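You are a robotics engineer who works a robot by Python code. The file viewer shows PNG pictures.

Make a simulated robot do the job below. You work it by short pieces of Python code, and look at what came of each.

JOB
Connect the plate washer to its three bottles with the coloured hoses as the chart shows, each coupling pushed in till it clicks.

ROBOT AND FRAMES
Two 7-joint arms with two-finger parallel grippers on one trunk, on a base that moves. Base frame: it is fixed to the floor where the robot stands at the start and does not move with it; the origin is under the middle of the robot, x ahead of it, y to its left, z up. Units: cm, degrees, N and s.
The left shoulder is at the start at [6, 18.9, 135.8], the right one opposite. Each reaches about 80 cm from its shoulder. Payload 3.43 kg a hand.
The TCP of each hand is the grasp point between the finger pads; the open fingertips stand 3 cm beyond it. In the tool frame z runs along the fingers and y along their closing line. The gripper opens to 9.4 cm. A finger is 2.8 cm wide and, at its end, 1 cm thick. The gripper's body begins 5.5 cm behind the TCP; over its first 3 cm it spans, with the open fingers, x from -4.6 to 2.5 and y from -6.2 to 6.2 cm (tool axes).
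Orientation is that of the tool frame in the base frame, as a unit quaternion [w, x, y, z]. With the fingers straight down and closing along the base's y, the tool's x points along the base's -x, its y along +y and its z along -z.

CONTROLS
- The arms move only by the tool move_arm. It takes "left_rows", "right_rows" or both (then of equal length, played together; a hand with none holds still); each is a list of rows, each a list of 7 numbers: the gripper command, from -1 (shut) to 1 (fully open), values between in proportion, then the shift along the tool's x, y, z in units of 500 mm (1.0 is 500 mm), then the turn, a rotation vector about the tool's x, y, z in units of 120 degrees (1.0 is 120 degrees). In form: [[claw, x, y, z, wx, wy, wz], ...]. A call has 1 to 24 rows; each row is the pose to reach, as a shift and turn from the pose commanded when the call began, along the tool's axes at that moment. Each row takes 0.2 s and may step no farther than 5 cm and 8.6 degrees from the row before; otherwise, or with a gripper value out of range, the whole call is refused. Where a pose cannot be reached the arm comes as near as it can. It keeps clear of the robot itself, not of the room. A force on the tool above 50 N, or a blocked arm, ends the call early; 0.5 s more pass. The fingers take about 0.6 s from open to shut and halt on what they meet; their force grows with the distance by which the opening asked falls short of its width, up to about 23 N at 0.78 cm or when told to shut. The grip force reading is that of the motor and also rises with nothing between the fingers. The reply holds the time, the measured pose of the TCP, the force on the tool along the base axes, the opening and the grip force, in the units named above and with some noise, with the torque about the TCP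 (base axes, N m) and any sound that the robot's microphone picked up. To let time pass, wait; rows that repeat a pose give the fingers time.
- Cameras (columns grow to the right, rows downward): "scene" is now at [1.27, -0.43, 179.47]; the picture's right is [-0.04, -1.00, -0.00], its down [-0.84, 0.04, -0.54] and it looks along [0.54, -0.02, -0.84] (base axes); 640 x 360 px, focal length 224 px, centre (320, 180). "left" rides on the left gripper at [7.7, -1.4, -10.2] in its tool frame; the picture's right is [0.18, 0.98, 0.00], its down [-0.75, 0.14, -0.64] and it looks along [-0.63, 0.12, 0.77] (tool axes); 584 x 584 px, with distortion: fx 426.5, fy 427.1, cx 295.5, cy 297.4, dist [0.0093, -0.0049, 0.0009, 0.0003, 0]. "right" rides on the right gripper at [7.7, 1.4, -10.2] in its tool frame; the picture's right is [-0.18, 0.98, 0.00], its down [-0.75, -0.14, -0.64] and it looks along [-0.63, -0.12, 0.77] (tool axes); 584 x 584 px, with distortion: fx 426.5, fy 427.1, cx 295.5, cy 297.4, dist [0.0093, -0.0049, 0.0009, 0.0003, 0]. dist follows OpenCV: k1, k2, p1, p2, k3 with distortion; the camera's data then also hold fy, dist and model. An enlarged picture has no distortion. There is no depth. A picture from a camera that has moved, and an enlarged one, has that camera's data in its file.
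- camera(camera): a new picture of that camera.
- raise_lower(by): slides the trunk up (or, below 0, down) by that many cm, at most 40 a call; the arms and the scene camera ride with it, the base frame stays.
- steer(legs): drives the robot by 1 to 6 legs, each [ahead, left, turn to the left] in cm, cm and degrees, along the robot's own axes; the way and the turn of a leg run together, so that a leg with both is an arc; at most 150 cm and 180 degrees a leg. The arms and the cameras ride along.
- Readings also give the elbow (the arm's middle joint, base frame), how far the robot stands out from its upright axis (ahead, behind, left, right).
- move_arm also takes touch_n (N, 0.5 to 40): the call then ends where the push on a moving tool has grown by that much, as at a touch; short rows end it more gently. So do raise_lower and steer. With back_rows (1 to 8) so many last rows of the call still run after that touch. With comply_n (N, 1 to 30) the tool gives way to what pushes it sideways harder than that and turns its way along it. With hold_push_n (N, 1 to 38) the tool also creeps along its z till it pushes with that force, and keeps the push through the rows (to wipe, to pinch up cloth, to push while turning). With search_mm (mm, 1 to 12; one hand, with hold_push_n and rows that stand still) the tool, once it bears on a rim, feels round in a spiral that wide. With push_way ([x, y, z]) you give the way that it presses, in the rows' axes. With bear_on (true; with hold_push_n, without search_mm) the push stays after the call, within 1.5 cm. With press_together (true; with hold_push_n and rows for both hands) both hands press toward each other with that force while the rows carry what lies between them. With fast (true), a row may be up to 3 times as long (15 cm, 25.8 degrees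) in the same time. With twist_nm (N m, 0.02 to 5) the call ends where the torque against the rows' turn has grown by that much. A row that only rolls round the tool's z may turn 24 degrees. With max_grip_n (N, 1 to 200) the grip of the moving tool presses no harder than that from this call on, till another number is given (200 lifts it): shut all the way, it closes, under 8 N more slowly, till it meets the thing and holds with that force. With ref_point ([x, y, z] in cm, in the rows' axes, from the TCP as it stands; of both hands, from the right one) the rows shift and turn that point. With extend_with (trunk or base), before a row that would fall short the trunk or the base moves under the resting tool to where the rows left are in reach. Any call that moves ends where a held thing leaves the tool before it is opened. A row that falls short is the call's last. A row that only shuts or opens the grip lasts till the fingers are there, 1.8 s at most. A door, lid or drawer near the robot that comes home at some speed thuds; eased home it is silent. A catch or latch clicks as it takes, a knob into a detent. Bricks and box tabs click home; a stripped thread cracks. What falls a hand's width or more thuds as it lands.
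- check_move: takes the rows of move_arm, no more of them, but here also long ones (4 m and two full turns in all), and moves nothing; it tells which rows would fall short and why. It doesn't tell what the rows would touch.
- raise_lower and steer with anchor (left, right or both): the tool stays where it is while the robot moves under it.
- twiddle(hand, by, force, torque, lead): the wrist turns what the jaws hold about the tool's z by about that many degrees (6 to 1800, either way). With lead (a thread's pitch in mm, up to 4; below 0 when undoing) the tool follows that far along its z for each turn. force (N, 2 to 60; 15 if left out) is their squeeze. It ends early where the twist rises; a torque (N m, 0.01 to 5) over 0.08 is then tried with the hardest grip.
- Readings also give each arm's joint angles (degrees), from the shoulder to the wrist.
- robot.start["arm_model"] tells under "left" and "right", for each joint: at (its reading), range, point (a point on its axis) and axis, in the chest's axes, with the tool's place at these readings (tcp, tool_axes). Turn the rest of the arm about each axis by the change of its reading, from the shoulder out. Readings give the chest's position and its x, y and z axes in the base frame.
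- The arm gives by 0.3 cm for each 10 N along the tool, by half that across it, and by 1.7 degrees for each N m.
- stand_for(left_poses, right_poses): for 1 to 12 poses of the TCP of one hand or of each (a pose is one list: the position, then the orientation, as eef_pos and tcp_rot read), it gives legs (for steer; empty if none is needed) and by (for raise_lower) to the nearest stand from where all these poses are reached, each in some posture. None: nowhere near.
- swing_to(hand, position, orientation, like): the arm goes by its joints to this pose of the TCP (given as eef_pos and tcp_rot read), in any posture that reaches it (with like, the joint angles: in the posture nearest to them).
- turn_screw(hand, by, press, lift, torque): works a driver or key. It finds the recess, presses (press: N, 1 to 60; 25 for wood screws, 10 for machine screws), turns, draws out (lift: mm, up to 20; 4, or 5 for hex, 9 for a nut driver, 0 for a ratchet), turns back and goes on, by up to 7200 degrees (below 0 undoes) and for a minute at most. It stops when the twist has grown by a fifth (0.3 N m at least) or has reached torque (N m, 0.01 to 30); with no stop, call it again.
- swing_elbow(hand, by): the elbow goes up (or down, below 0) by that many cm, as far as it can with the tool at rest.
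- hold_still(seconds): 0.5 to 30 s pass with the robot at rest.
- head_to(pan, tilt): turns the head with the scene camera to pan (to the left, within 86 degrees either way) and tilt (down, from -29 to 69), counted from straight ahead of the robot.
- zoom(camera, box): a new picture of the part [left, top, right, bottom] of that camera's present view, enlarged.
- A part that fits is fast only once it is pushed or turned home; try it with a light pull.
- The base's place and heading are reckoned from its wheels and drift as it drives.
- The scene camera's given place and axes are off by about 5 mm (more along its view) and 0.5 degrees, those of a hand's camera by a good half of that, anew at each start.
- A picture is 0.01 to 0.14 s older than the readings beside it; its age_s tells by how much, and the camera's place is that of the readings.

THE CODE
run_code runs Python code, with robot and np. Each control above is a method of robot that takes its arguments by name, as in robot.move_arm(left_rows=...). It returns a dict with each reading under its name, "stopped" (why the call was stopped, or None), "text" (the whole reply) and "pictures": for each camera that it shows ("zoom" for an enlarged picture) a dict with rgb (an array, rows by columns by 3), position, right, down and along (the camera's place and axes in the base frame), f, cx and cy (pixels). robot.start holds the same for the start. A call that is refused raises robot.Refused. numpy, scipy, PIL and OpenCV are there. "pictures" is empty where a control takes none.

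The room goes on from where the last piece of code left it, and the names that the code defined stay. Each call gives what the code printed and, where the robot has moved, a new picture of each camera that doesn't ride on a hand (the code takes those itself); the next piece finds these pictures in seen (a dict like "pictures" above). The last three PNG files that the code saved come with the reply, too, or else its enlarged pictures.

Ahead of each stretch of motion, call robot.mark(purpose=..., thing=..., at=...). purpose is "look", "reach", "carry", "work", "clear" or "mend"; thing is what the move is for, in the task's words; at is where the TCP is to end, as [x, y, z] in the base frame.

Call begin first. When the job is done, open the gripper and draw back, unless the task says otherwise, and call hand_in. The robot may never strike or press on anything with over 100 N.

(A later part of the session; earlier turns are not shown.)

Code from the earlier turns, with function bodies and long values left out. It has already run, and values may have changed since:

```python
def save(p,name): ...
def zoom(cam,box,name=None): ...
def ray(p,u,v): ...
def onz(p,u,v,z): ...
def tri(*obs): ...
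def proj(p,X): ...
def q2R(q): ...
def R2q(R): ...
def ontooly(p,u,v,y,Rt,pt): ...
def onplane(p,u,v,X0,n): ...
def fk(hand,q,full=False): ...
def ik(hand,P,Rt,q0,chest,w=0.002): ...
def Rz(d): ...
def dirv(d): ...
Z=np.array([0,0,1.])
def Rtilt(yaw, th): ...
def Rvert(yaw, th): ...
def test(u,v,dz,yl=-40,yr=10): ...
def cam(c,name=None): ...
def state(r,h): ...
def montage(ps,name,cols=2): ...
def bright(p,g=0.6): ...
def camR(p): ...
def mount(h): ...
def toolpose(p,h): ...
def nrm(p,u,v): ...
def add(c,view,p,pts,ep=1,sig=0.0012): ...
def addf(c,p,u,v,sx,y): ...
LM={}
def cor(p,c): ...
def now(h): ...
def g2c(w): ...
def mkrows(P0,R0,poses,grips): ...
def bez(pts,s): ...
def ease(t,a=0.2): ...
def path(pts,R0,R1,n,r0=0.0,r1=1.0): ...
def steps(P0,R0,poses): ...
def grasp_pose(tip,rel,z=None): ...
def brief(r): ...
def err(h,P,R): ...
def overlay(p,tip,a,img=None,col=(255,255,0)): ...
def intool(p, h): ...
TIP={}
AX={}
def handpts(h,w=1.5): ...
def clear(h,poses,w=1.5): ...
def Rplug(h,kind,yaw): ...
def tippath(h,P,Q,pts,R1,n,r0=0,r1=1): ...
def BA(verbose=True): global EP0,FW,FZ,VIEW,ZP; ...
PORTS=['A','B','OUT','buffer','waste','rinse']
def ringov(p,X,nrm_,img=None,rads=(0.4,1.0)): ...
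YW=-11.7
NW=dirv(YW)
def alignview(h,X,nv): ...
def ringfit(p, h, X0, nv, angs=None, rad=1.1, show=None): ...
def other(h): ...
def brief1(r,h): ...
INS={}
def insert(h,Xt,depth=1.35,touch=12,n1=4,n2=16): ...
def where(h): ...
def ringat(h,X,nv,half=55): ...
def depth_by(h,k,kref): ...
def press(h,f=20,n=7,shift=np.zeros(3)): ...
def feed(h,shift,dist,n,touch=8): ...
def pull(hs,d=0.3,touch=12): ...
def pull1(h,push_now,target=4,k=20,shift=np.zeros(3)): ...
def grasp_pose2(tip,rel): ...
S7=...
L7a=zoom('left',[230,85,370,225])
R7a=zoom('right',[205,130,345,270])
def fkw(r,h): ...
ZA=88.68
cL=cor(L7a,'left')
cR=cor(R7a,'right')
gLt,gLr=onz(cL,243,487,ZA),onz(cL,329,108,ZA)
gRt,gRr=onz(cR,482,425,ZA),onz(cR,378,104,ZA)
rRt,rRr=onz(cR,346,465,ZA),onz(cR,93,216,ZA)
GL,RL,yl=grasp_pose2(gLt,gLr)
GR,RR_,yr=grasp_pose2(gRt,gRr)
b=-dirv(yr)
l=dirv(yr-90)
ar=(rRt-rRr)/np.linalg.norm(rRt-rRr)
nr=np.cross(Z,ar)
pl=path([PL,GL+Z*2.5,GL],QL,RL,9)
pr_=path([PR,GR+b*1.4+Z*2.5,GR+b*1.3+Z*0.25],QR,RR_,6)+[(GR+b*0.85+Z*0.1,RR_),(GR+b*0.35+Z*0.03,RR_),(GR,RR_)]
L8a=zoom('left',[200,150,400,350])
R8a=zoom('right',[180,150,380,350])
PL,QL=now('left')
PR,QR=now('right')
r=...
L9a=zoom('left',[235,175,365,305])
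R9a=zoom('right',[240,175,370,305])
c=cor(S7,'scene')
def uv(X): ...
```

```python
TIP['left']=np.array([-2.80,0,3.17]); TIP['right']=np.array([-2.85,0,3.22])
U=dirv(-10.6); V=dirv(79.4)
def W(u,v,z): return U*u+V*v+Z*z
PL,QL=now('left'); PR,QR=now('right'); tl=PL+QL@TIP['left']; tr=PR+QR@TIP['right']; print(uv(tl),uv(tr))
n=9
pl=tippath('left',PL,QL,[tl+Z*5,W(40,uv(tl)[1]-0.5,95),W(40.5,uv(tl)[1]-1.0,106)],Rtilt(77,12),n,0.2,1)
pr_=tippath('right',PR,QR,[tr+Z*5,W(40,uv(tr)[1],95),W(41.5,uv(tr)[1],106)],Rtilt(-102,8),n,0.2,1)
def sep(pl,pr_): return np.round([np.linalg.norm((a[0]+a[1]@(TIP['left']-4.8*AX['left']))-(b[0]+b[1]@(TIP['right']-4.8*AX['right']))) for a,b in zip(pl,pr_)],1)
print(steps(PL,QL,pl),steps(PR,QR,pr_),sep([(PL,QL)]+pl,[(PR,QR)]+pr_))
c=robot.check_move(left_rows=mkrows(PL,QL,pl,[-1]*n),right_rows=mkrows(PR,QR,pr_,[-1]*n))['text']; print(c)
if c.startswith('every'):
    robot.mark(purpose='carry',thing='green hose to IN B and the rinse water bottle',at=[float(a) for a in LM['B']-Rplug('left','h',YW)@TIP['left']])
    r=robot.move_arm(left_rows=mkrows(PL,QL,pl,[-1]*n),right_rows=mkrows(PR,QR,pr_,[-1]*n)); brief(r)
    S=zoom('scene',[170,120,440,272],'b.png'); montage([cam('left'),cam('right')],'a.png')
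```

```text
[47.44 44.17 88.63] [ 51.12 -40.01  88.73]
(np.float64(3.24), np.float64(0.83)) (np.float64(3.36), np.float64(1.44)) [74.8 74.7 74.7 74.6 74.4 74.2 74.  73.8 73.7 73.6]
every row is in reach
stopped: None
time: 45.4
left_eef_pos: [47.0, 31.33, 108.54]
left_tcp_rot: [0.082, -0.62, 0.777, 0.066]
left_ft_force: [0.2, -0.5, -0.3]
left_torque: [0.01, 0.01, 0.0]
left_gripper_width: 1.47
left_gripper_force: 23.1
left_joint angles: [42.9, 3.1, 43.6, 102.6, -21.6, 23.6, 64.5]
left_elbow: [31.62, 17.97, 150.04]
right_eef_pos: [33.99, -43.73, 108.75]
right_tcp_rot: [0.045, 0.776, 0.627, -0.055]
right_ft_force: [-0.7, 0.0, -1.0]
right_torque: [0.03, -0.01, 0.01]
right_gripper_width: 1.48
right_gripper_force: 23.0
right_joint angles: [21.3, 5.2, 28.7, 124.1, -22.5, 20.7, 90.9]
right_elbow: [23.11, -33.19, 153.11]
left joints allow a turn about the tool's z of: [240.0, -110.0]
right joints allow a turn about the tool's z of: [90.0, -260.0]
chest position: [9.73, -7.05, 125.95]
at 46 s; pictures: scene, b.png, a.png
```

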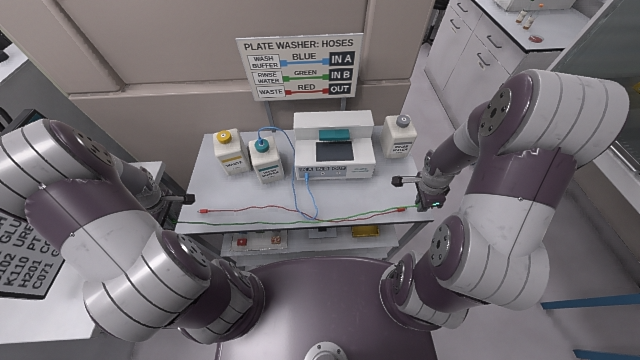

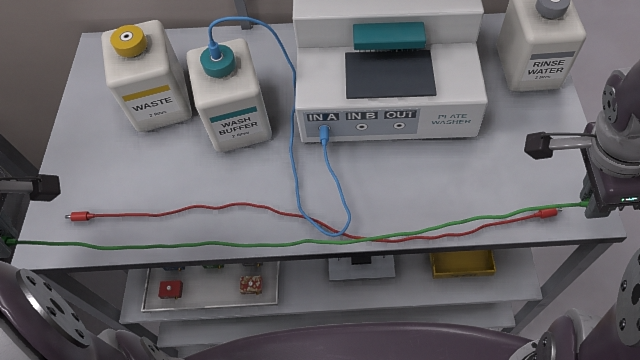

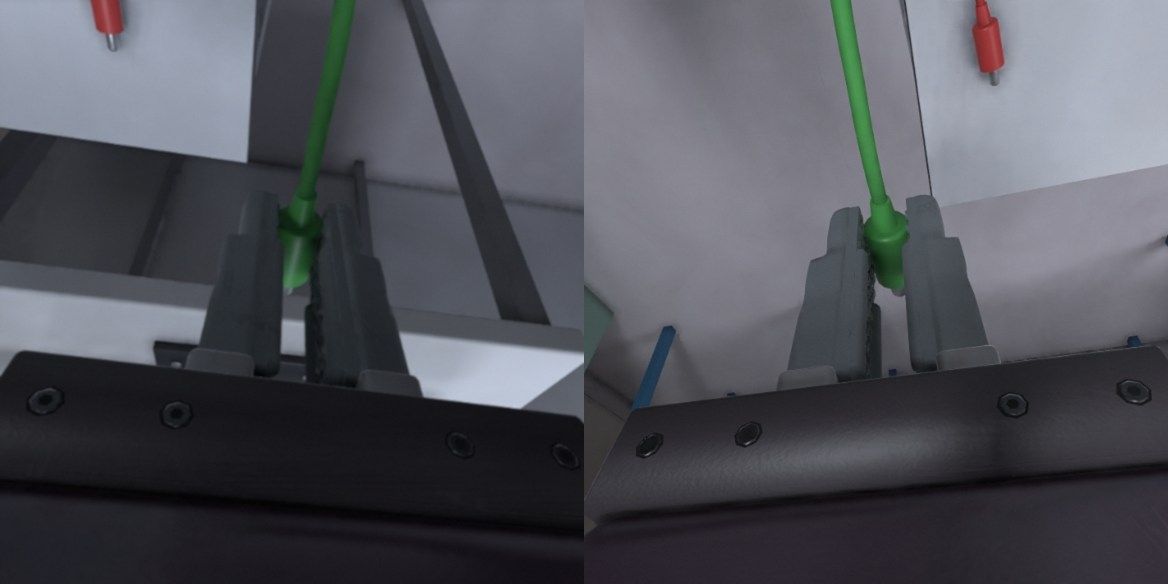

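```python
PL,QL=now('left'); PR,QR=now('right'); n=20
for YR in (10,0,-8):
    pl=tippath('left',PL,QL,[W(58,24,115),LM['B']+Z*7-NW*3.0],Rplug('left','h',YW),n,0.1,1)
    pr_=tippath('right',PR,QR,[W(56,-42,112),W(69,-42,113)],Rplug('right','v',YR),n,0,1)
    print(steps(PL,QL,pl),steps(PR,QR,pr_),clear('left',pl),clear('right',pr_),sep(pl,pr_))
    R=pl[-1][1]; pl2=pl+[(LM['B']-NW*2-R@TIP['left'],R),(LM['B']+NW*2-R@TIP['left'],R)]
    R=pr_[-1][1]; pr2=pr_+[(LM['rinse']+Z*2-R@TIP['right'],R),(LM['rinse']-Z*2.3-R@TIP['right'],R)]
    print(YR,robot.check_move(left_rows=mkrows(PL,QL,pl2,[-1]*24),right_rows=mkrows(PR,QR,pr2,[-1]*24))['text'])
    ch=(np.array(r['chest position']),np.array(r['chest axes']).T)
    print(ik('right',*pr2[-1],np.array([27,46,65,20,103,37,59.]),ch),ik('right',*pr_[-1],np.array([27,10,65,60,103,37,59.]),ch))
```

```text
(np.float64(3.68), np.float64(6.18)) (np.float64(2.02), np.float64(6.58)) {'fing': (5.0, 'washer', 19), 'body': (11.1, 'washer', 19), 'cam': (17.8, 'washer', 19)} {'fing': (11.5, 'rinse cap', 19), 'body': (15.5, 'rinse', 19), 'cam': (24.1, 'rinse', 19)} [72.9 72.1 70.8 68.9 66.8 64.6 62.5 60.3 58.2 56.  53.9 51.8 49.7 47.6
 45.6 43.8 42.2 41.2 40.6 40.4]
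10 right hand would fall short: row 15, 16, 17, 18, 19, 20, 21 (row 15: joint 6 at its end (1 is at the shoulder); short by 0.6 cm and 4.0 degrees; another posture of the arm reaches the last pose; with extend_with the robot looks for a place from which the rows are in reach)
(array([ 30.99,  57.83,  56.8 ,  12.11, 104.03,  52.44,  52.71]), np.float64(0.0005715222771084406)) (array([38.13,  5.71, 95.  , 27.15, 99.45, 55.  , 52.9 ]), np.float64(1.1921718883959547))
(np.float64(3.68), np.float64(6.18)) (np.float64(2.02), np.float64(6.91)) {'fing': (5.0, 'washer', 19), 'body': (11.1, 'washer', 19), 'cam': (17.8, 'washer', 19)} {'fing': (11.8, 'rinse cap', 19), 'body': (16.4, 'rinse', 19), 'cam': (24.6, 'rinse', 19)} [72.9 72.1 70.8 68.9 66.8 64.6 62.5 60.3 58.2 56.1 53.9 51.8 49.7 47.7
 45.7 43.8 42.2 41.2 40.6 40.4]
0 every row is in reach
(array([ 27.74,  49.16,  70.1 ,   9.7 , 117.39,  43.42,  44.96]), np.float64(0.0007061967571003837)) (array([ 36.09,   6.05,  78.85,  56.44, 118.56,  54.46,  34.18]), np.float64(0.0009236036715713523))
(np.float64(3.68), np.float64(6.18)) (np.float64(2.01), np.float64(7.2)) {'fing': (5.0, 'washer', 19), 'body': (11.1, 'washer', 19), 'cam': (17.8, 'washer', 19)} {'fing': (11.9, 'rinse cap', 19), 'body': (16.5, 'washer', 19), 'cam': (25.0, 'washer', 1)} [72.9 72.1 70.8 68.9 66.8 64.6 62.5 60.4 58.2 56.1 54.  51.9 49.8 47.7
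 45.8 43.8 42.3 41.2 40.6 40.4]
-8 every row is in reach
(array([ 24.48,  44.72,  79.12,   5.03, 130.25,  36.08,  37.48]), np.float64(0.0014899219880567046)) (array([ 32.35,  -0.21,  84.07,  58.6 , 131.81,  49.18,  27.73]), np.float64(0.0014561173989825374))
at 46 s; pictures: scene
```

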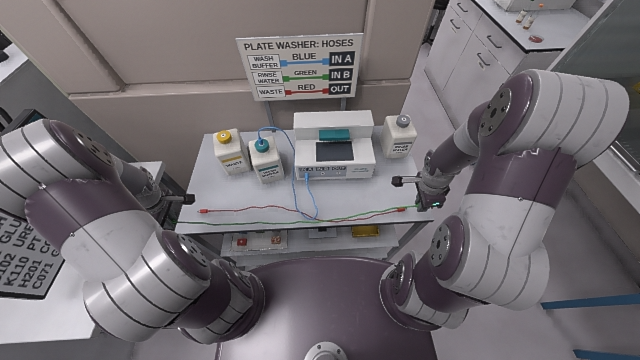

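```python
YR=-4
pr_=tippath('right',PR,QR,[W(56,-42,112),W(69,-42,113)],Rplug('right','v',YR),n,0,1)
r=robot.move_arm(left_rows=mkrows(PL,QL,pl,[-1]*n),right_rows=mkrows(PR,QR,pr_,[-1]*n)); brief(r)
S=zoom('scene',[190,105,450,251],'b.png'); montage([cam('left'),cam('right')],'a.png')
```

```text
stopped: None
time: 51.1
left_eef_pos: [55.0, -18.08, 103.28]
left_tcp_rot: [0.108, 0.104, 0.989, -0.012]
left_ft_force: [0.1, 0.8, -0.2]
left_torque: [0.01, 0.0, -0.04]
left_gripper_width: 1.47
left_gripper_force: 22.9
left_joint angles: [-30.2, 30.0, 30.7, 84.5, -14.4, 24.6, 41.7]
left_elbow: [36.76, -4.96, 143.84]
right_eef_pos: [57.48, -53.9, 116.58]
right_tcp_rot: [0.021, 0.777, -0.026, 0.629]
right_ft_force: [0.4, -0.1, 0.5]
right_torque: [-0.02, 0.01, 0.03]
right_gripper_width: 1.48
right_gripper_force: 22.9
right_joint angles: [34.5, 8.6, 65.4, 73.3, 128.0, 55.4, 25.7]
right_elbow: [25.18, -40.24, 141.9]
left joints allow a turn about the tool's z of: [210.0, -130.0]
right joints allow a turn about the tool's z of: [140.0, -210.0]
chest position: [9.7, -7.19, 125.07]
at 51 s; pictures: scene, b.png, a.png
```

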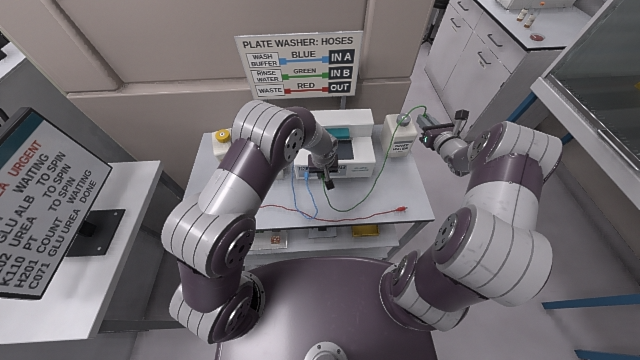

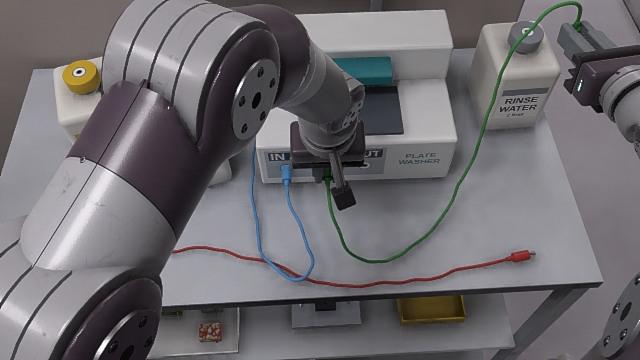

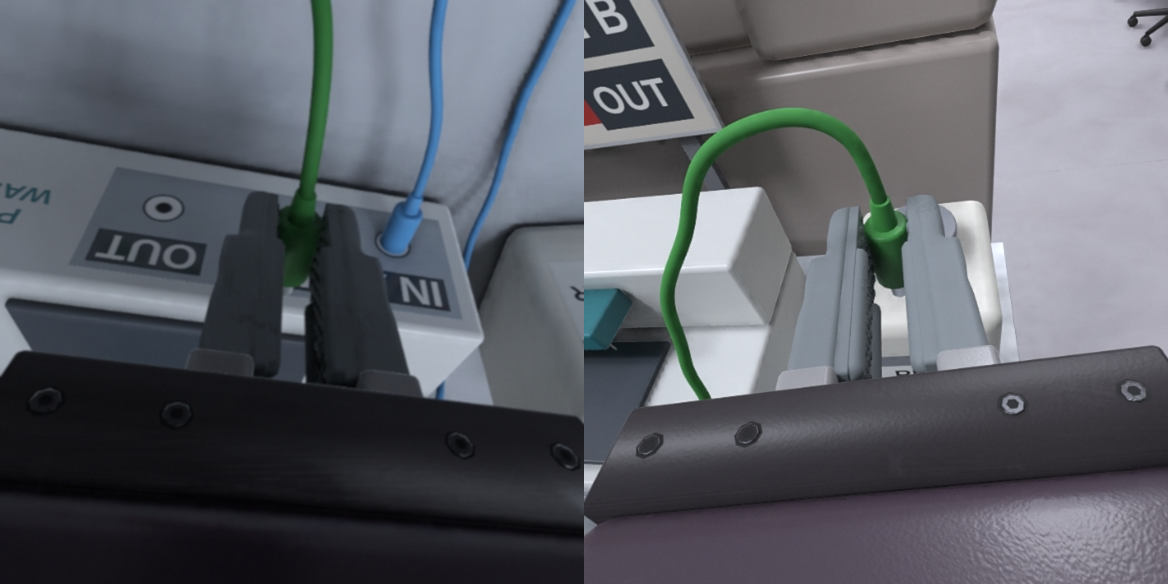

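```python
res,p=ringat('left',LM['OUT'],NW); print(res)
PL,QL=now('left'); PR,QR=now('right'); n=8
XB=PL+QL@res[0]+LM['B']-LM['OUT']; print(XB,LM['B']); XB=(XB+LM['B'])/2
pl=tippath('left',PL,QL,[XB+Z*1-NW*3.2,XB-NW*2],Rplug('left','h',YW),n)
pr_=tippath('right',PR,QR,[LM['rinse']+Z*6,LM['rinse']+Z*2.2],Rplug('right','v',YR),n)
r=robot.move_arm(left_rows=mkrows(PL,QL,pl,[-1]*n),right_rows=mkrows(PR,QR,pr_,[-1]*n)); brief(r)
print(err('left',*pl[-1]),err('right',*pr_[-1]))
_,i1=alignview('left',LM['B'],NW); _,i2=alignview('right',LM['rinse'],Z); montage([i1,i2],'a.png')
def report(h,k,nv):
    res,p=ringat(h,LM[k],nv); d=res[0]-TIP[h]; print(h,k,res[:4],'along',round(float(d@AX[h]),2),'lat',d-AX[h]*(d@AX[h])); return res[0]
XBt=report('left','B',NW); XBt2=depth_by('left','B','OUT'); XRt=report('right','rinse',Z)
S=zoom('scene',[190,105,450,251],'b.png')
```

```text
(array([-4.66, -6.51, 11.11]), array([-4.66, -6.51, 11.12]), 60, 0.001, array([314.16, 295.95]))
[ 61.91 -19.39  93.34] [ 61.74 -19.55  93.47]
stopped: None
time: 53.2
left_eef_pos: [56.24, -18.5, 95.99]
left_tcp_rot: [0.105, 0.104, 0.989, -0.01]
left_ft_force: [-0.5, -0.3, 0.4]
left_torque: [0.03, 0.01, 0.02]
left_gripper_width: 1.47
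left_gripper_force: 22.9
left_joint angles: [-29.5, 41.4, 32.7, 76.6, -18.0, 19.3, 44.9]
left_elbow: [39.25, -6.74, 138.2]
right_eef_pos: [68.9, -55.93, 111.26]
right_tcp_rot: [0.021, 0.777, -0.028, 0.629]
right_ft_force: [-0.2, -0.5, -0.6]
right_torque: [-0.03, 0.0, -0.01]
right_gripper_width: 1.48
right_gripper_force: 23.0
right_joint angles: [26.1, 38.4, 52.3, 48.5, 132.4, 46.2, 29.6]
right_elbow: [32.77, -42.22, 133.59]
left joints allow a turn about the tool's z of: [220.0, -130.0]
right joints allow a turn about the tool's z of: [150.0, -220.0]
chest position: [9.75, -7.21, 125.07]
(array([-0.13, -0.18,  0.09]), array([ 0.01, -0.15, -0.2 ])) (array([-0.05,  0.02, -0.14]), array([ 0.06, -0.17, -0.03]))
left B (array([-4.84,  0.21,  3.69]), array([-4.88,  0.22,  3.73]), 28, 0.001) along 2.11 lat [0.02 0.21 0.08]
by OUT n 60 0.0 depth -2.15 lat [-0.02 -0.18 -0.1 ]
right rinse (array([-4.86, -0.27,  3.64]), array([-4.85, -0.27,  3.63]), 38, 0.006) along 2.06 lat [-0.   -0.27 -0.01]
at 53 s; pictures: scene, a.png, b.png
```

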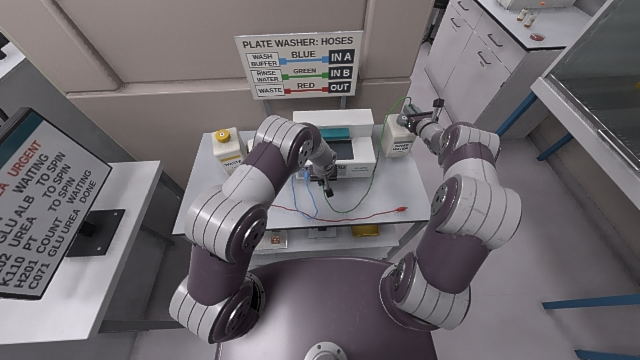

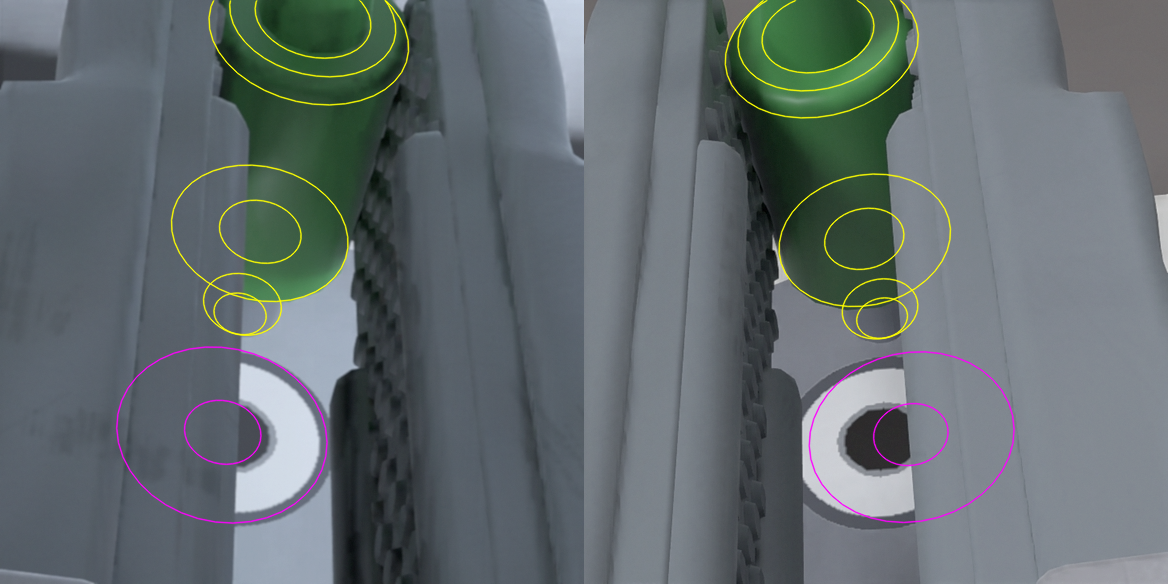

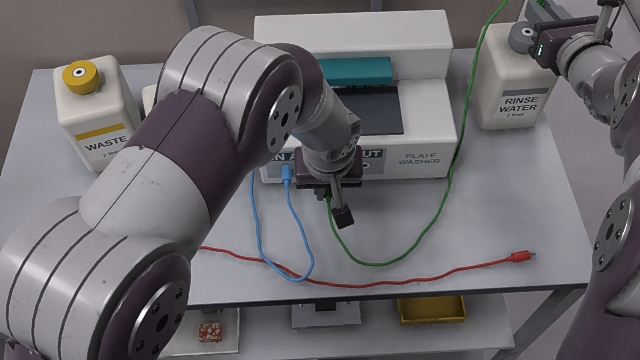

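```python
P,Q=now('left')
robot.mark(purpose='work',thing='green hose coupling into IN B',at=[float(a) for a in LM['B']+NW*1.2-Q@TIP['left']])
r=insert('left',(XBt+XBt2)/2,depth=0.8,touch=8,n1=4,n2=6)
Xt=depth_by('left','B','OUT'); dep=(TIP['left']-Xt)@AX['left']
if dep>0.45:
    r=press('left',20,7); depth_by('left','B','OUT')
    if 'snap' in r['text']:
        f=-np.array(r['left_ft_force'])@INS['left'][1]
        r=pull1('left',f,4,23); depth_by('left','B','OUT')
p,i1=alignview('left',LM['B'],NW); montage([bright(p,.7),cam('left')],'a.png')
```

```text
along 2.13 lat [0.02 0.2  0.09]
stopped: stopped in row 7 (left hand): the force on the tool changed by as much as was asked; the commanded pose now lies on the row's line, as far along as the tool got
time: 55.3
left_eef_pos: [58.51, -18.82, 95.83]
left_tcp_rot: [0.107, 0.104, 0.989, -0.012]
left_ft_force: [0.2, 0.6, 1.0]
left_torque: [-0.01, -0.05, -0.01]
left_gripper_width: 1.47
left_gripper_force: 22.7
left_joint angles: [-28.0, 44.9, 30.0, 73.0, -15.4, 21.5, 40.7]
chest position: [9.74, -7.22, 125.07]
stopped in row 7 (left hand): the force on the tool changed by as much as was asked; the commanded pose now lies on the row's line, as far along as the tool got
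tip depth 0.07 off axis [0.05 0.25 0.04]
by OUT n 60 0.001 depth 0.04 lat [-0.01  0.02 -0.03]
at 55 s; pictures: scene, a.png
```

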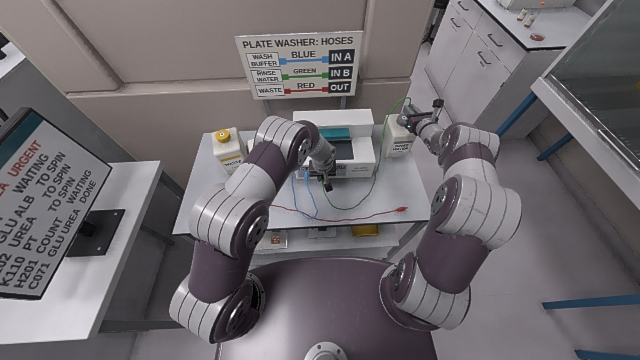

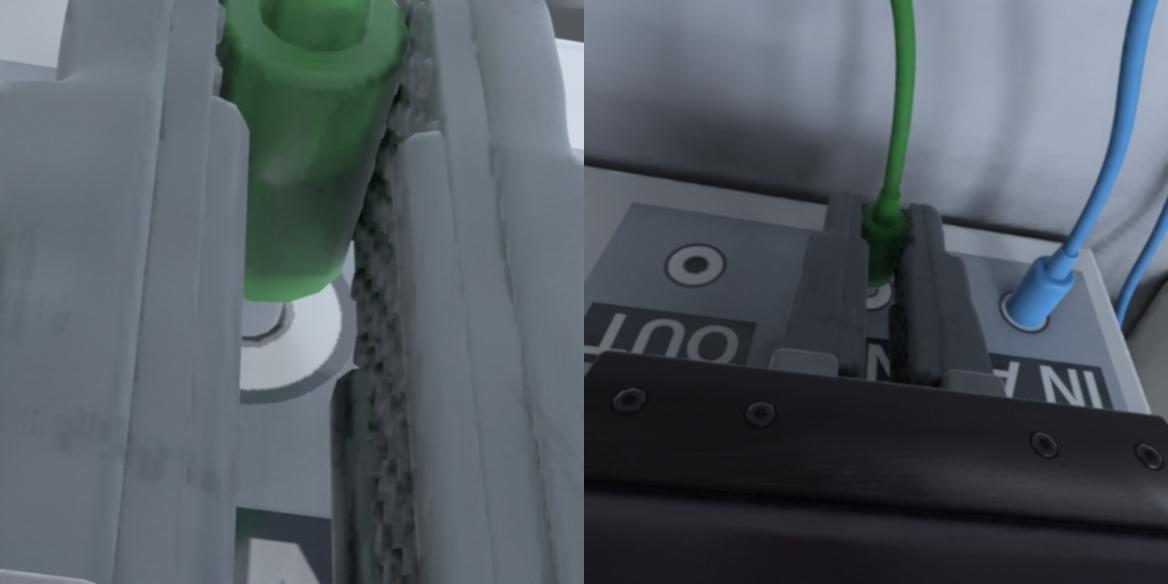

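```python
r=feed('left',[0,0,0.06],0.8,7,touch=12)
Xt=depth_by('left','B','OUT'); dep=(TIP['left']-Xt)@AX['left']
if dep>0.45:
    r=press('left',20,7); depth_by('left','B','OUT')
    if 'snap' in r['text']:
        f=-np.array(r['left_ft_force'])@INS['left'][1]
        r=pull1('left',f,4,23); depth_by('left','B','OUT')
p,i1=alignview('left',LM['B'],NW); montage([bright(p,.7),cam('left')],'a.png')
```

```text
stopped: None
time: 57.1
left_eef_pos: [58.72, -18.96, 95.94]
left_tcp_rot: [0.105, 0.103, 0.989, -0.009]
left_ft_force: [-5.7, 2.7, 4.6]
left_torque: [-0.01, 0.0, 0.02]
left_gripper_width: 1.47
left_gripper_force: 23.3
left_joint angles: [-27.6, 46.4, 28.8, 71.5, -14.2, 23.1, 39.2]
chest position: [9.71, -7.19, 125.06]
tip depth 0.64 off axis [ 0.01  0.06 -0.04]
by OUT n 60 0.001 depth 0.54 lat [-0.01  0.02 -0.04]
stopped: None
time: 58.8
left_eef_pos: [59.54, -19.08, 96.1]
left_tcp_rot: [0.1, 0.104, 0.99, -0.008]
left_ft_force: [-15.5, 4.3, 6.2]
left_mean force: [-11.38, 2.31, 5.19]
left_torque: [0.07, 0.31, -0.02]
left_gripper_width: 1.47
left_gripper_force: 23.0
left_joint angles: [-27.0, 48.4, 27.2, 69.5, -12.0, 25.3, 36.4]
chest position: [9.4, -7.14, 125.05]
heard: snap
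tip depth 1.1 off axis [0.01 0.05 0.01]
by OUT n 60 0.002 depth 1.11 lat [-0.01  0.02 -0.07]
None []
left [-0.7, 2.7, 3.9] None [0.09, -0.05, 0.13] pull N -1.2 1.47 other [0.3, 0.7, 0.3]
tip depth 1.01 off axis [0.03 0.12 0.02]
by OUT n 60 0.002 depth 1.08 lat [-0.02  0.04 -0.08]
at 60 s; pictures: scene, a.png
```

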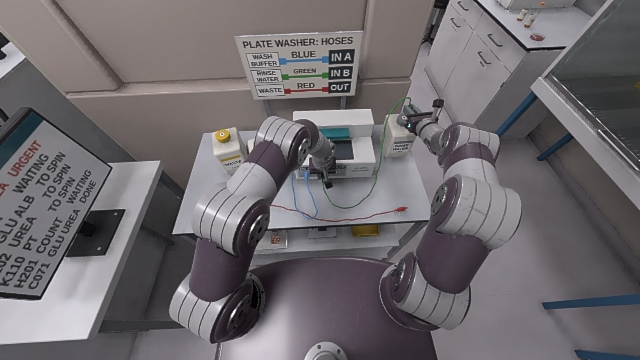

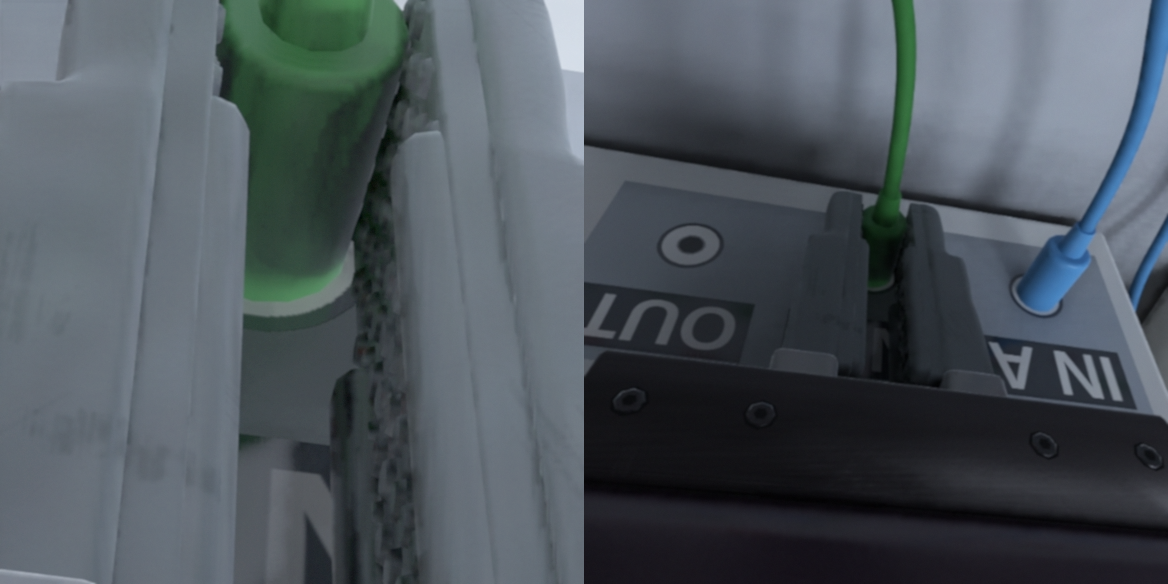

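```python
XRt=report('right','rinse',Z)
P,Q=now('right')
robot.mark(purpose='work',thing='green hose coupling into the rinse water bottle',at=[float(a) for a in P+Q@XRt-Z*1.2-Q@TIP['right']])
r=insert('right',XRt,depth=0.8,touch=12,n1=4,n2=8)
dep=where('right')
if r['stopped'] is None and dep>0.35 and np.linalg.norm(r['right_ft_force'][:2])<4.5:
    r=press('right',20,7)
p,i1=alignview('right',INS['right'][0],Z); montage([bright(p,.7),cam('right')],'a.png')
```

```text
right rinse (array([-4.79, -0.19,  3.64]), array([-4.78, -0.19,  3.64]), 35, 0.001) along 1.98 lat [ 0.   -0.19  0.  ]
along 1.98 lat [ 0.   -0.19  0.  ]
stopped: None
time: 62.6
right_eef_pos: [68.71, -55.7, 108.73]
right_tcp_rot: [0.022, 0.775, -0.027, 0.631]
right_ft_force: [-4.1, -0.7, 7.1]
right_torque: [-0.04, -0.05, -0.05]
right_gripper_width: 1.48
right_gripper_force: 22.8
right_joint angles: [25.9, 42.4, 52.8, 46.1, 134.4, 47.7, 27.1]
chest position: [9.84, -7.12, 125.16]
tip depth 0.37 off axis [-0.19  0.06 -0.  ]
tip depth 0.37 off axis [-0.19  0.06 -0.  ]
stopped: None
time: 64.2
right_eef_pos: [68.69, -55.75, 108.2]
right_tcp_rot: [0.024, 0.77, -0.026, 0.637]
right_ft_force: [-7.6, -0.2, 20.3]
right_mean force: [-5.56, -0.08, 14.13]
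right_torque: [-0.03, -0.3, -0.02]
right_gripper_width: 1.48
right_gripper_force: 23.4
right_joint angles: [26.0, 44.3, 52.7, 44.8, 135.1, 48.9, 26.2]
chest position: [9.58, -7.01, 125.11]
heard: snap
tip depth 0.98 off axis [-0.19  0.19 -0.  ]
at 64 s; pictures: scene, a.png
```

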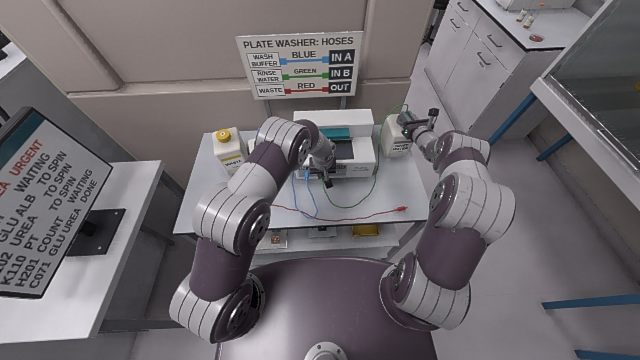

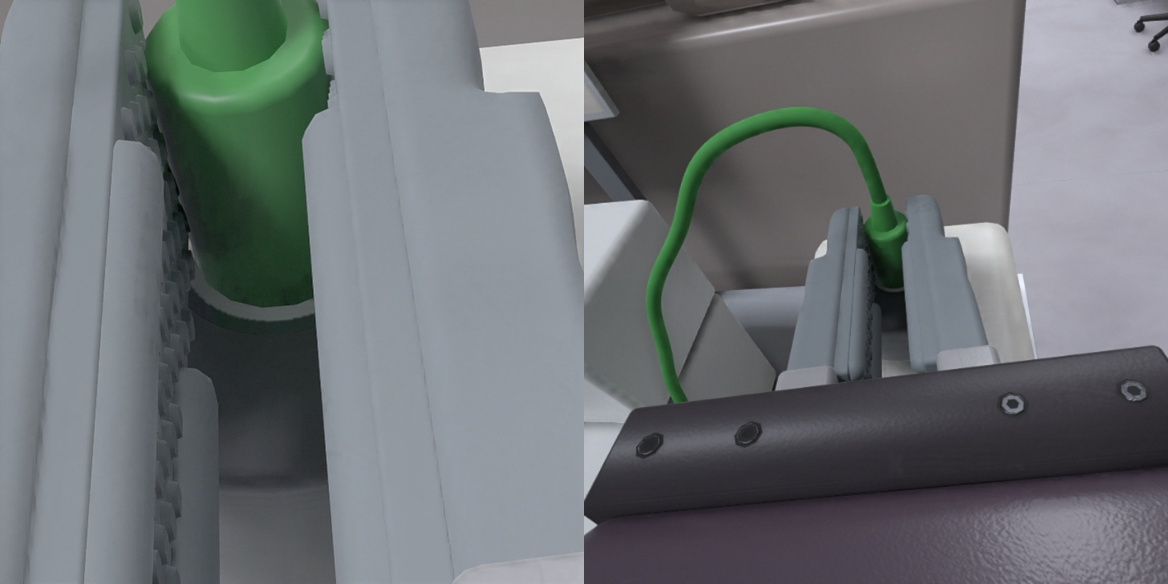

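```python
def pull2(ds,shifts={}):
    kw={}
    for h,d in ds.items():
        P,Q=now(h); v=Q.T@np.array(shifts.get(h,[0,0,0.]))
        kw[h+'_rows']=[[-1.]+[float(x) for x in (v-AX[h]*d)*s/50]+[0,0,0] for s in (0.3,0.55,0.75,0.9,1,1)]
    r=robot.move_arm(**kw); print(r['stopped'],[l for l in r['text'].split('\n') if 'heard' in l])
    for h in ds:
        print(h,r[h+'_ft_force'],r[h+'_torque'],'pull N',round(float(np.array(r[h+'_ft_force'])@INS[h][1]),1),r[h+'_gripper_width']); where(h)
    return r
robot.mark(purpose='work',thing='light pull on the green hose couplings',at=[float(a) for a in now('right')[0]+Z*0.2])
r=pull2({'left':0.45,'right':1.2},{'right':[-0.12,0,0],'left':[0,0.05,0.1]})
depth_by('left','B','OUT')
p,i1=alignview('left',LM['B'],NW); p2,i2=alignview('right',LM['rinse'],Z); montage([bright(p,.7),bright(p2,.7)],'a.png')
S=zoom('scene',[370,185,441,225],'b.png'); S10=S
```

```text
None []
left [9.6, -1.6, -2.3] [-0.03, -0.16, 0.0] pull N 9.7 1.47
tip depth 1.07 off axis [ 0.03  0.14 -0.03]
right [-2.5, 0.6, 0.7] [-0.01, 0.01, 0.03] pull N -0.7 1.48
tip depth 0.8 off axis [-0.1   0.15  0.  ]
by OUT n 60 0.002 depth 0.97 lat [-0.01  0.03 -0.06]
at 66 s; pictures: scene, a.png, b.png
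```

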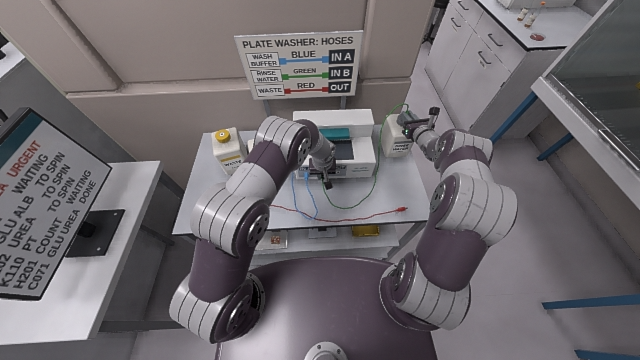

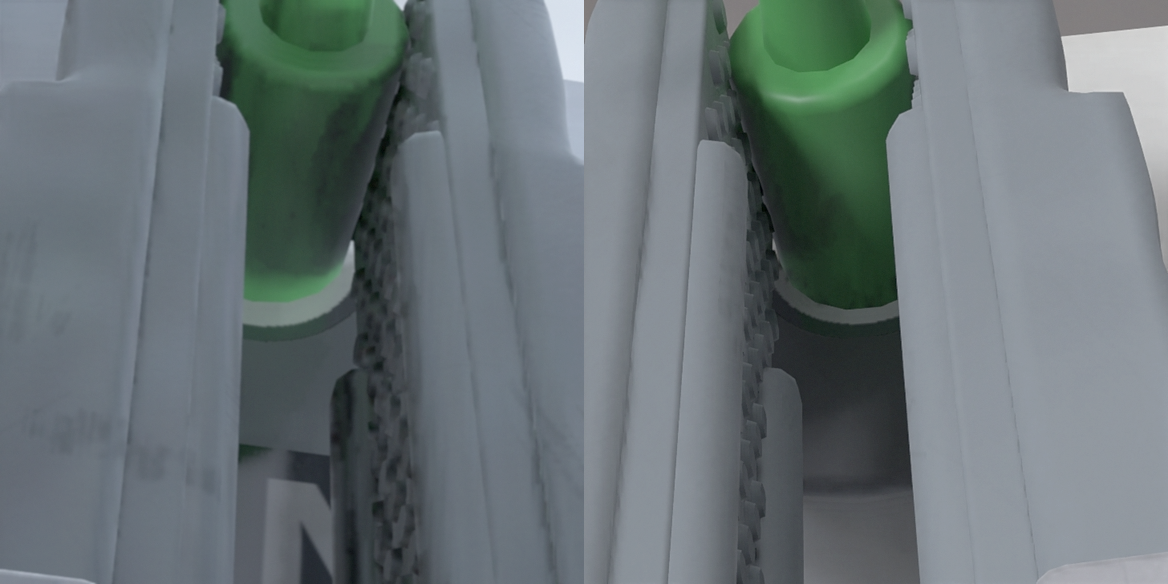

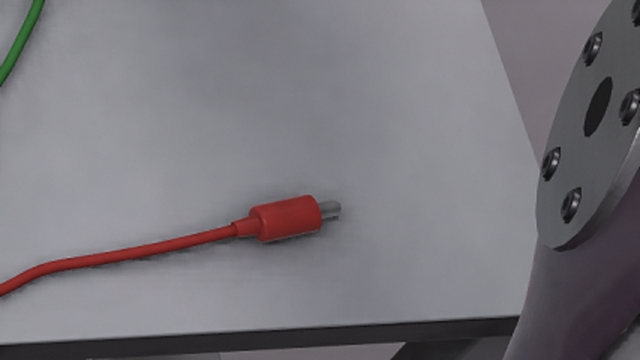

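```python
r=pull2({'left':-0.95,'right':0.2})
depth_by('left','B','OUT')
p,i1=alignview('left',LM['B'],NW); p2,i2=alignview('right',LM['rinse'],Z); montage([bright(p,.7),bright(p2,.7)],'a.png')
c=cor(S10,'scene'); print(onz(c,340,208,ZA),onz(c,234,230,ZA),rRt,rRr)
```

```text
None []
left [-9.2, 0.7, 2.0] [0.06, 0.17, -0.02] pull N -9.1 1.47
tip depth 1.07 off axis [ 0.02  0.1  -0.03]
right [1.5, 0.7, -9.6] [0.06, 0.18, 0.03] pull N 9.6 1.48
tip depth 0.85 off axis [-0.16  0.06 -0.  ]
by OUT n 60 0.002 depth 1.1 lat [-0.02  0.03 -0.08]
[ 40.52 -48.71  88.68] [ 40.66 -43.83  88.68] [ 41.15 -48.56  88.68] [ 41.12 -43.75  88.68]
at 67 s; pictures: scene, a.png
```

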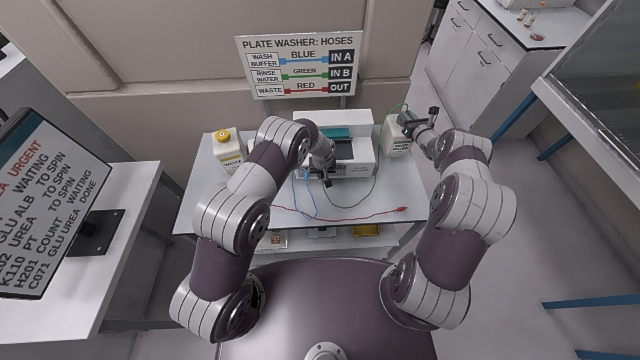

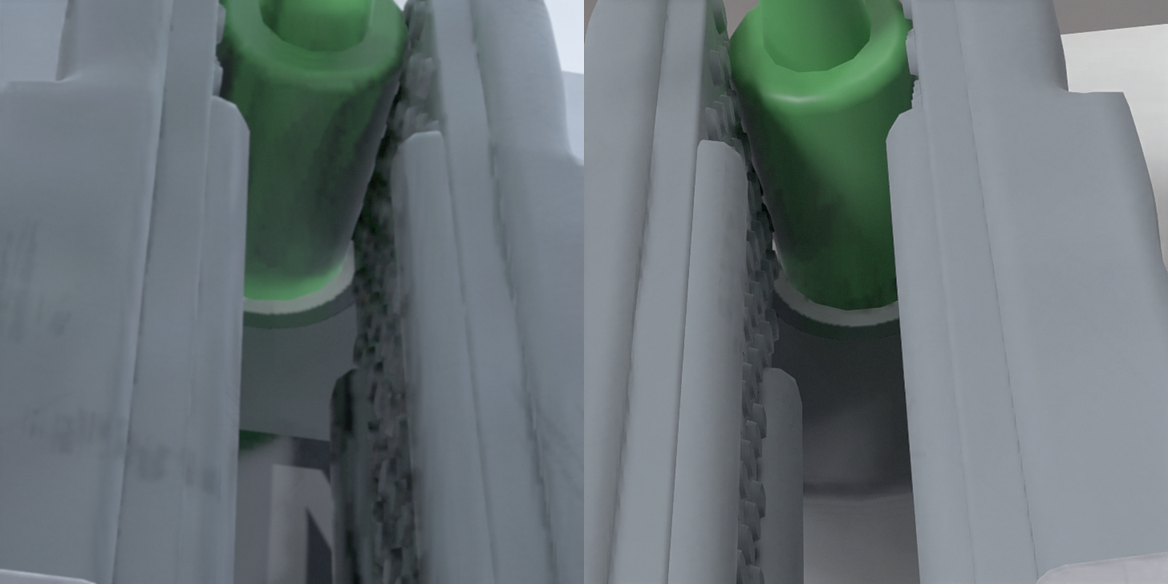

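```python
rRt=np.array([40.6,-48.7,ZA]); rRr=np.array([40.72,-43.85,ZA])
GL,RL,yl=grasp_pose2(LM['rLt']+np.array([0,0.2,0]),LM['rLr']+np.array([0,0.2,0])); GR,RR_,yr=grasp_pose2(rRt,rRr); print(GL,yl,GR,yr)
PL,QL=now('left'); PR,QR=now('right')
CL=PL+NW*0.45; CR=PR+Z*0.28     # commanded poses under the present load
bl=PL-QL[:,2]*5; QR1=Rvert(YR,24); br=PR-QR[:,2]*5+Z*0.7
cl=[(PL,QL)]*2+path([PL,bl],QL,QL,3); cr=[(PR,QR)]*2+path([PR,br],QR,QR1,3)
n=19
pl=path([bl,W(52,22,107),GL+Z*6],QL,RL,n); pr_=path([br,W(56,-41,111),GR+Z*6],QR1,RR_,n)
print(steps(PL,QL,cl+pl),steps(PR,QR,cr+pr_),clear('left',pl,4),clear('right',pr_,4))
c=robot.check_move(left_rows=mkrows(CL,QL,cl+pl,[g2c(3.6)]*24),right_rows=mkrows(CR,QR,cr+pr_,[g2c(3.6)]*24))['text']; print(c)
if c.startswith('every'):
    robot.mark(purpose='clear',thing='green hose couplings',at=[float(a) for a in bl])
    g=[-1]+[g2c(3.6)]*4
    r=robot.move_arm(left_rows=mkrows(CL,QL,cl,g),right_rows=mkrows(CR,QR,cr,g)); brief(r)
    La=cam('left'); Ra=cam('right'); montage([La,Ra],'a.png')
    if r['stopped'] is None and max(np.linalg.norm(r['left_ft_force']),np.linalg.norm(r['right_ft_force']))<3:
        PL,QL=toolpose(La,'left'); PR,QR=toolpose(Ra,'right')
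        robot.mark(purpose='reach',thing='the two couplings of the red hose',at=[float(a) for a in GL])
        r=robot.move_arm(left_rows=mkrows(PL,QL,pl,[g2c(3.6)]*n),right_rows=mkrows(PR,QR,pr_,[g2c(3.6)]*n)); brief(r)
        L7=cam('left'); R7=cam('right'); montage([L7,R7],'b.png'); S7=zoom('scene',[190,110,420,240],'c.png')
```

```text
[58.48 28.92 91.27] 79.27499599923729 [ 40.69 -45.17  91.27] -91.41733835955974
(np.float64(3.78), np.float64(6.0)) (np.float64(2.16), np.float64(7.57)) {'fing': (1.7, 'washer', 0), 'body': (6.3, 'buffer', 9), 'cam': (10.3, 'buffer', 15)} {'fing': (3.0, 'rinse cap', 0), 'body': (9.4, 'rinse', 0), 'cam': (14.2, 'washer', 17)}
every row is in reach
stopped: None
time: 68.5
left_eef_pos: [58.67, -18.76, 100.87]
left_tcp_rot: [0.103, 0.104, 0.989, -0.012]
left_ft_force: [0.4, 0.3, -0.2]
left_torque: [-0.01, 0.01, 0.02]
left_gripper_width: 3.55
left_gripper_force: 0.2
left_joint angles: [-27.7, 39.0, 27.8, 76.1, -11.8, 26.7, 36.7]
left_elbow: [39.6, -5.72, 140.57]
right_eef_pos: [64.02, -55.35, 110.09]
right_tcp_rot: [0.02, 0.835, -0.031, 0.55]
right_ft_force: [-0.5, -0.1, 0.4]
right_torque: [0.0, 0.0, 0.0]
right_gripper_width: 3.57
right_gripper_force: 0.1
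right_joint angles: [28.5, 27.9, 54.8, 60.2, 124.1, 39.9, 32.9]
right_elbow: [29.94, -41.6, 137.92]
left joints allow a turn about the tool's z of: [210.0, -130.0]
right joints allow a turn about the tool's z of: [150.0, -230.0]
chest position: [9.94, -7.2, 125.06]
stopped: None
time: 73.4
left_eef_pos: [58.27, 28.97, 97.44]
left_tcp_rot: [0.08, -0.636, 0.764, 0.068]
left_ft_force: [0.1, -0.1, -0.3]
left_torque: [0.0, -0.04, 0.02]
left_gripper_width: 3.55
left_gripper_force: 0.0
left_joint angles: [31.5, 32.3, 41.9, 76.7, -25.0, 24.9, 81.3]
left_elbow: [42.38, 19.01, 139.75]
right_eef_pos: [40.59, -45.1, 97.12]
right_tcp_rot: [0.072, 0.712, 0.694, -0.077]
right_ft_force: [-0.3, 0.8, -0.4]
right_torque: [0.0, 0.01, -0.04]
right_gripper_width: 3.57
right_gripper_force: 0.0
right_joint angles: [15.3, 18.6, 51.4, 94.0, -45.9, 15.6, 109.6]
right_elbow: [30.94, -35.69, 142.6]
left joints allow a turn about the tool's z of: [260.0, -90.0]
right joints allow a turn about the tool's z of: [90.0, -320.0]
chest position: [9.77, -7.02, 125.14]
at 73 s; pictures: scene, a.png, b.png, c.png
```

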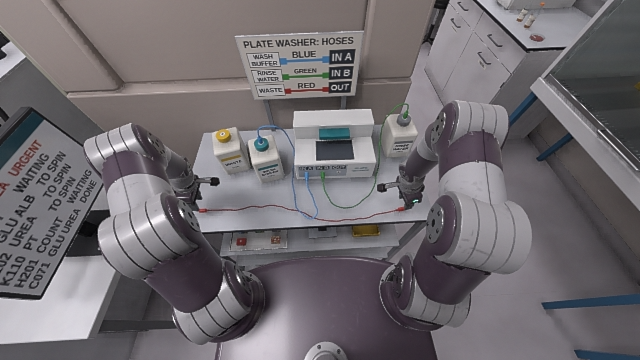

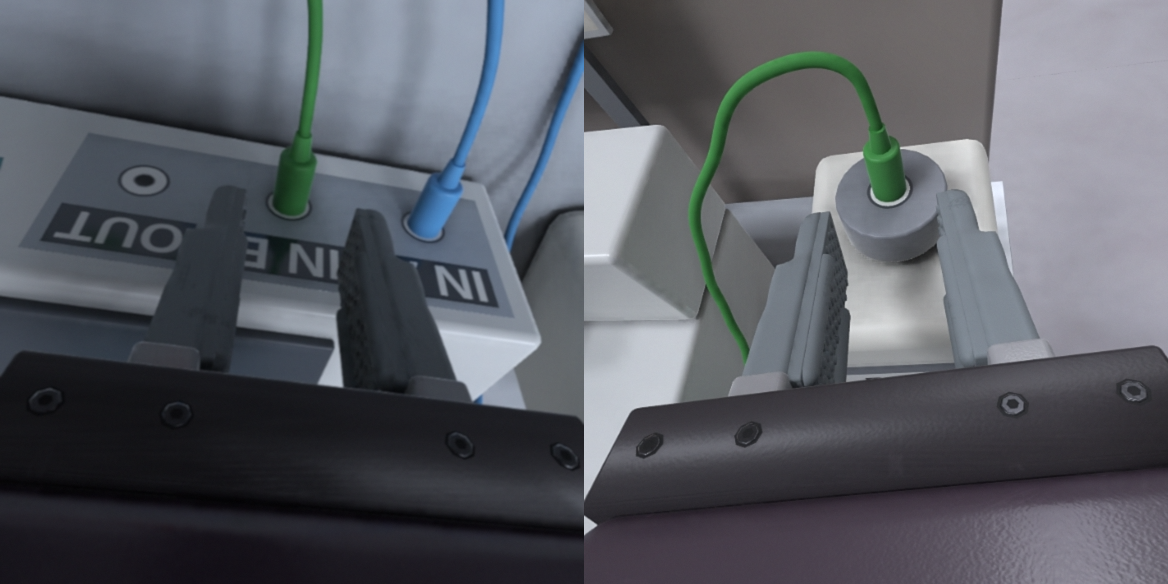

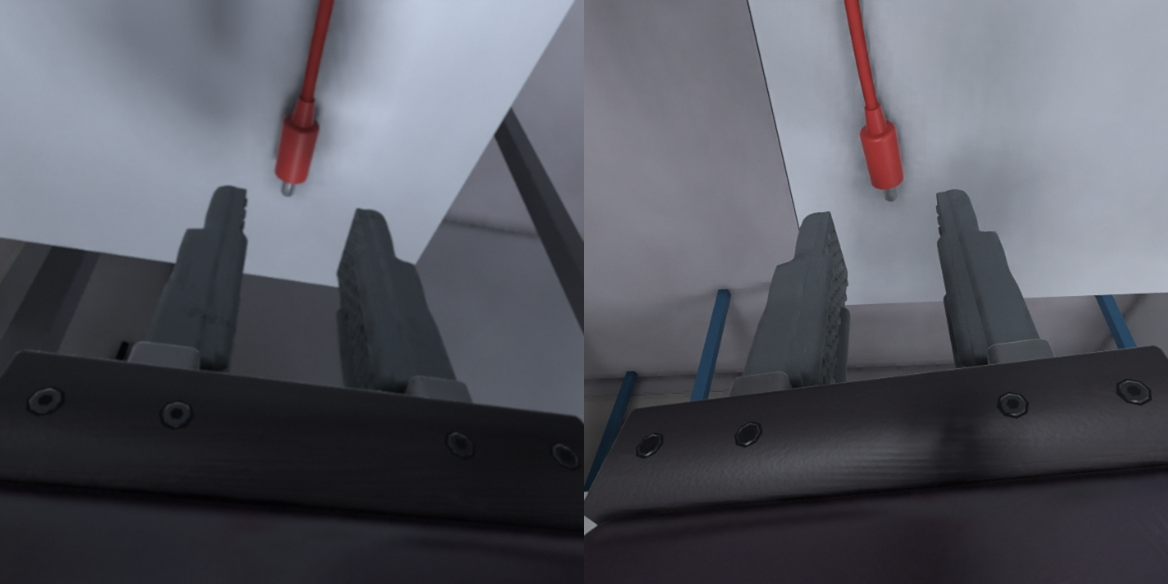

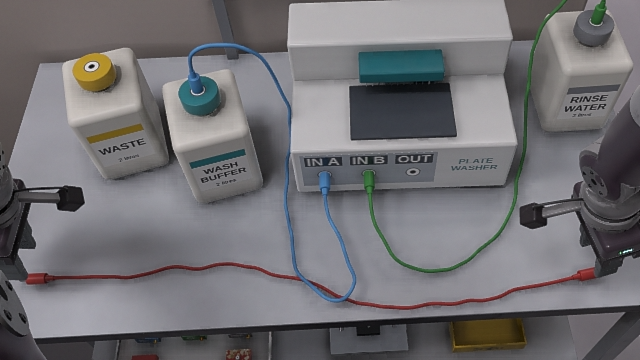

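```python
L7a=zoom('left',[230,75,370,215]); R7a=zoom('right',[228,80,368,220])
montage([L7a,R7a],'b.png')
```

```text
at 73 s; pictures: b.png
```

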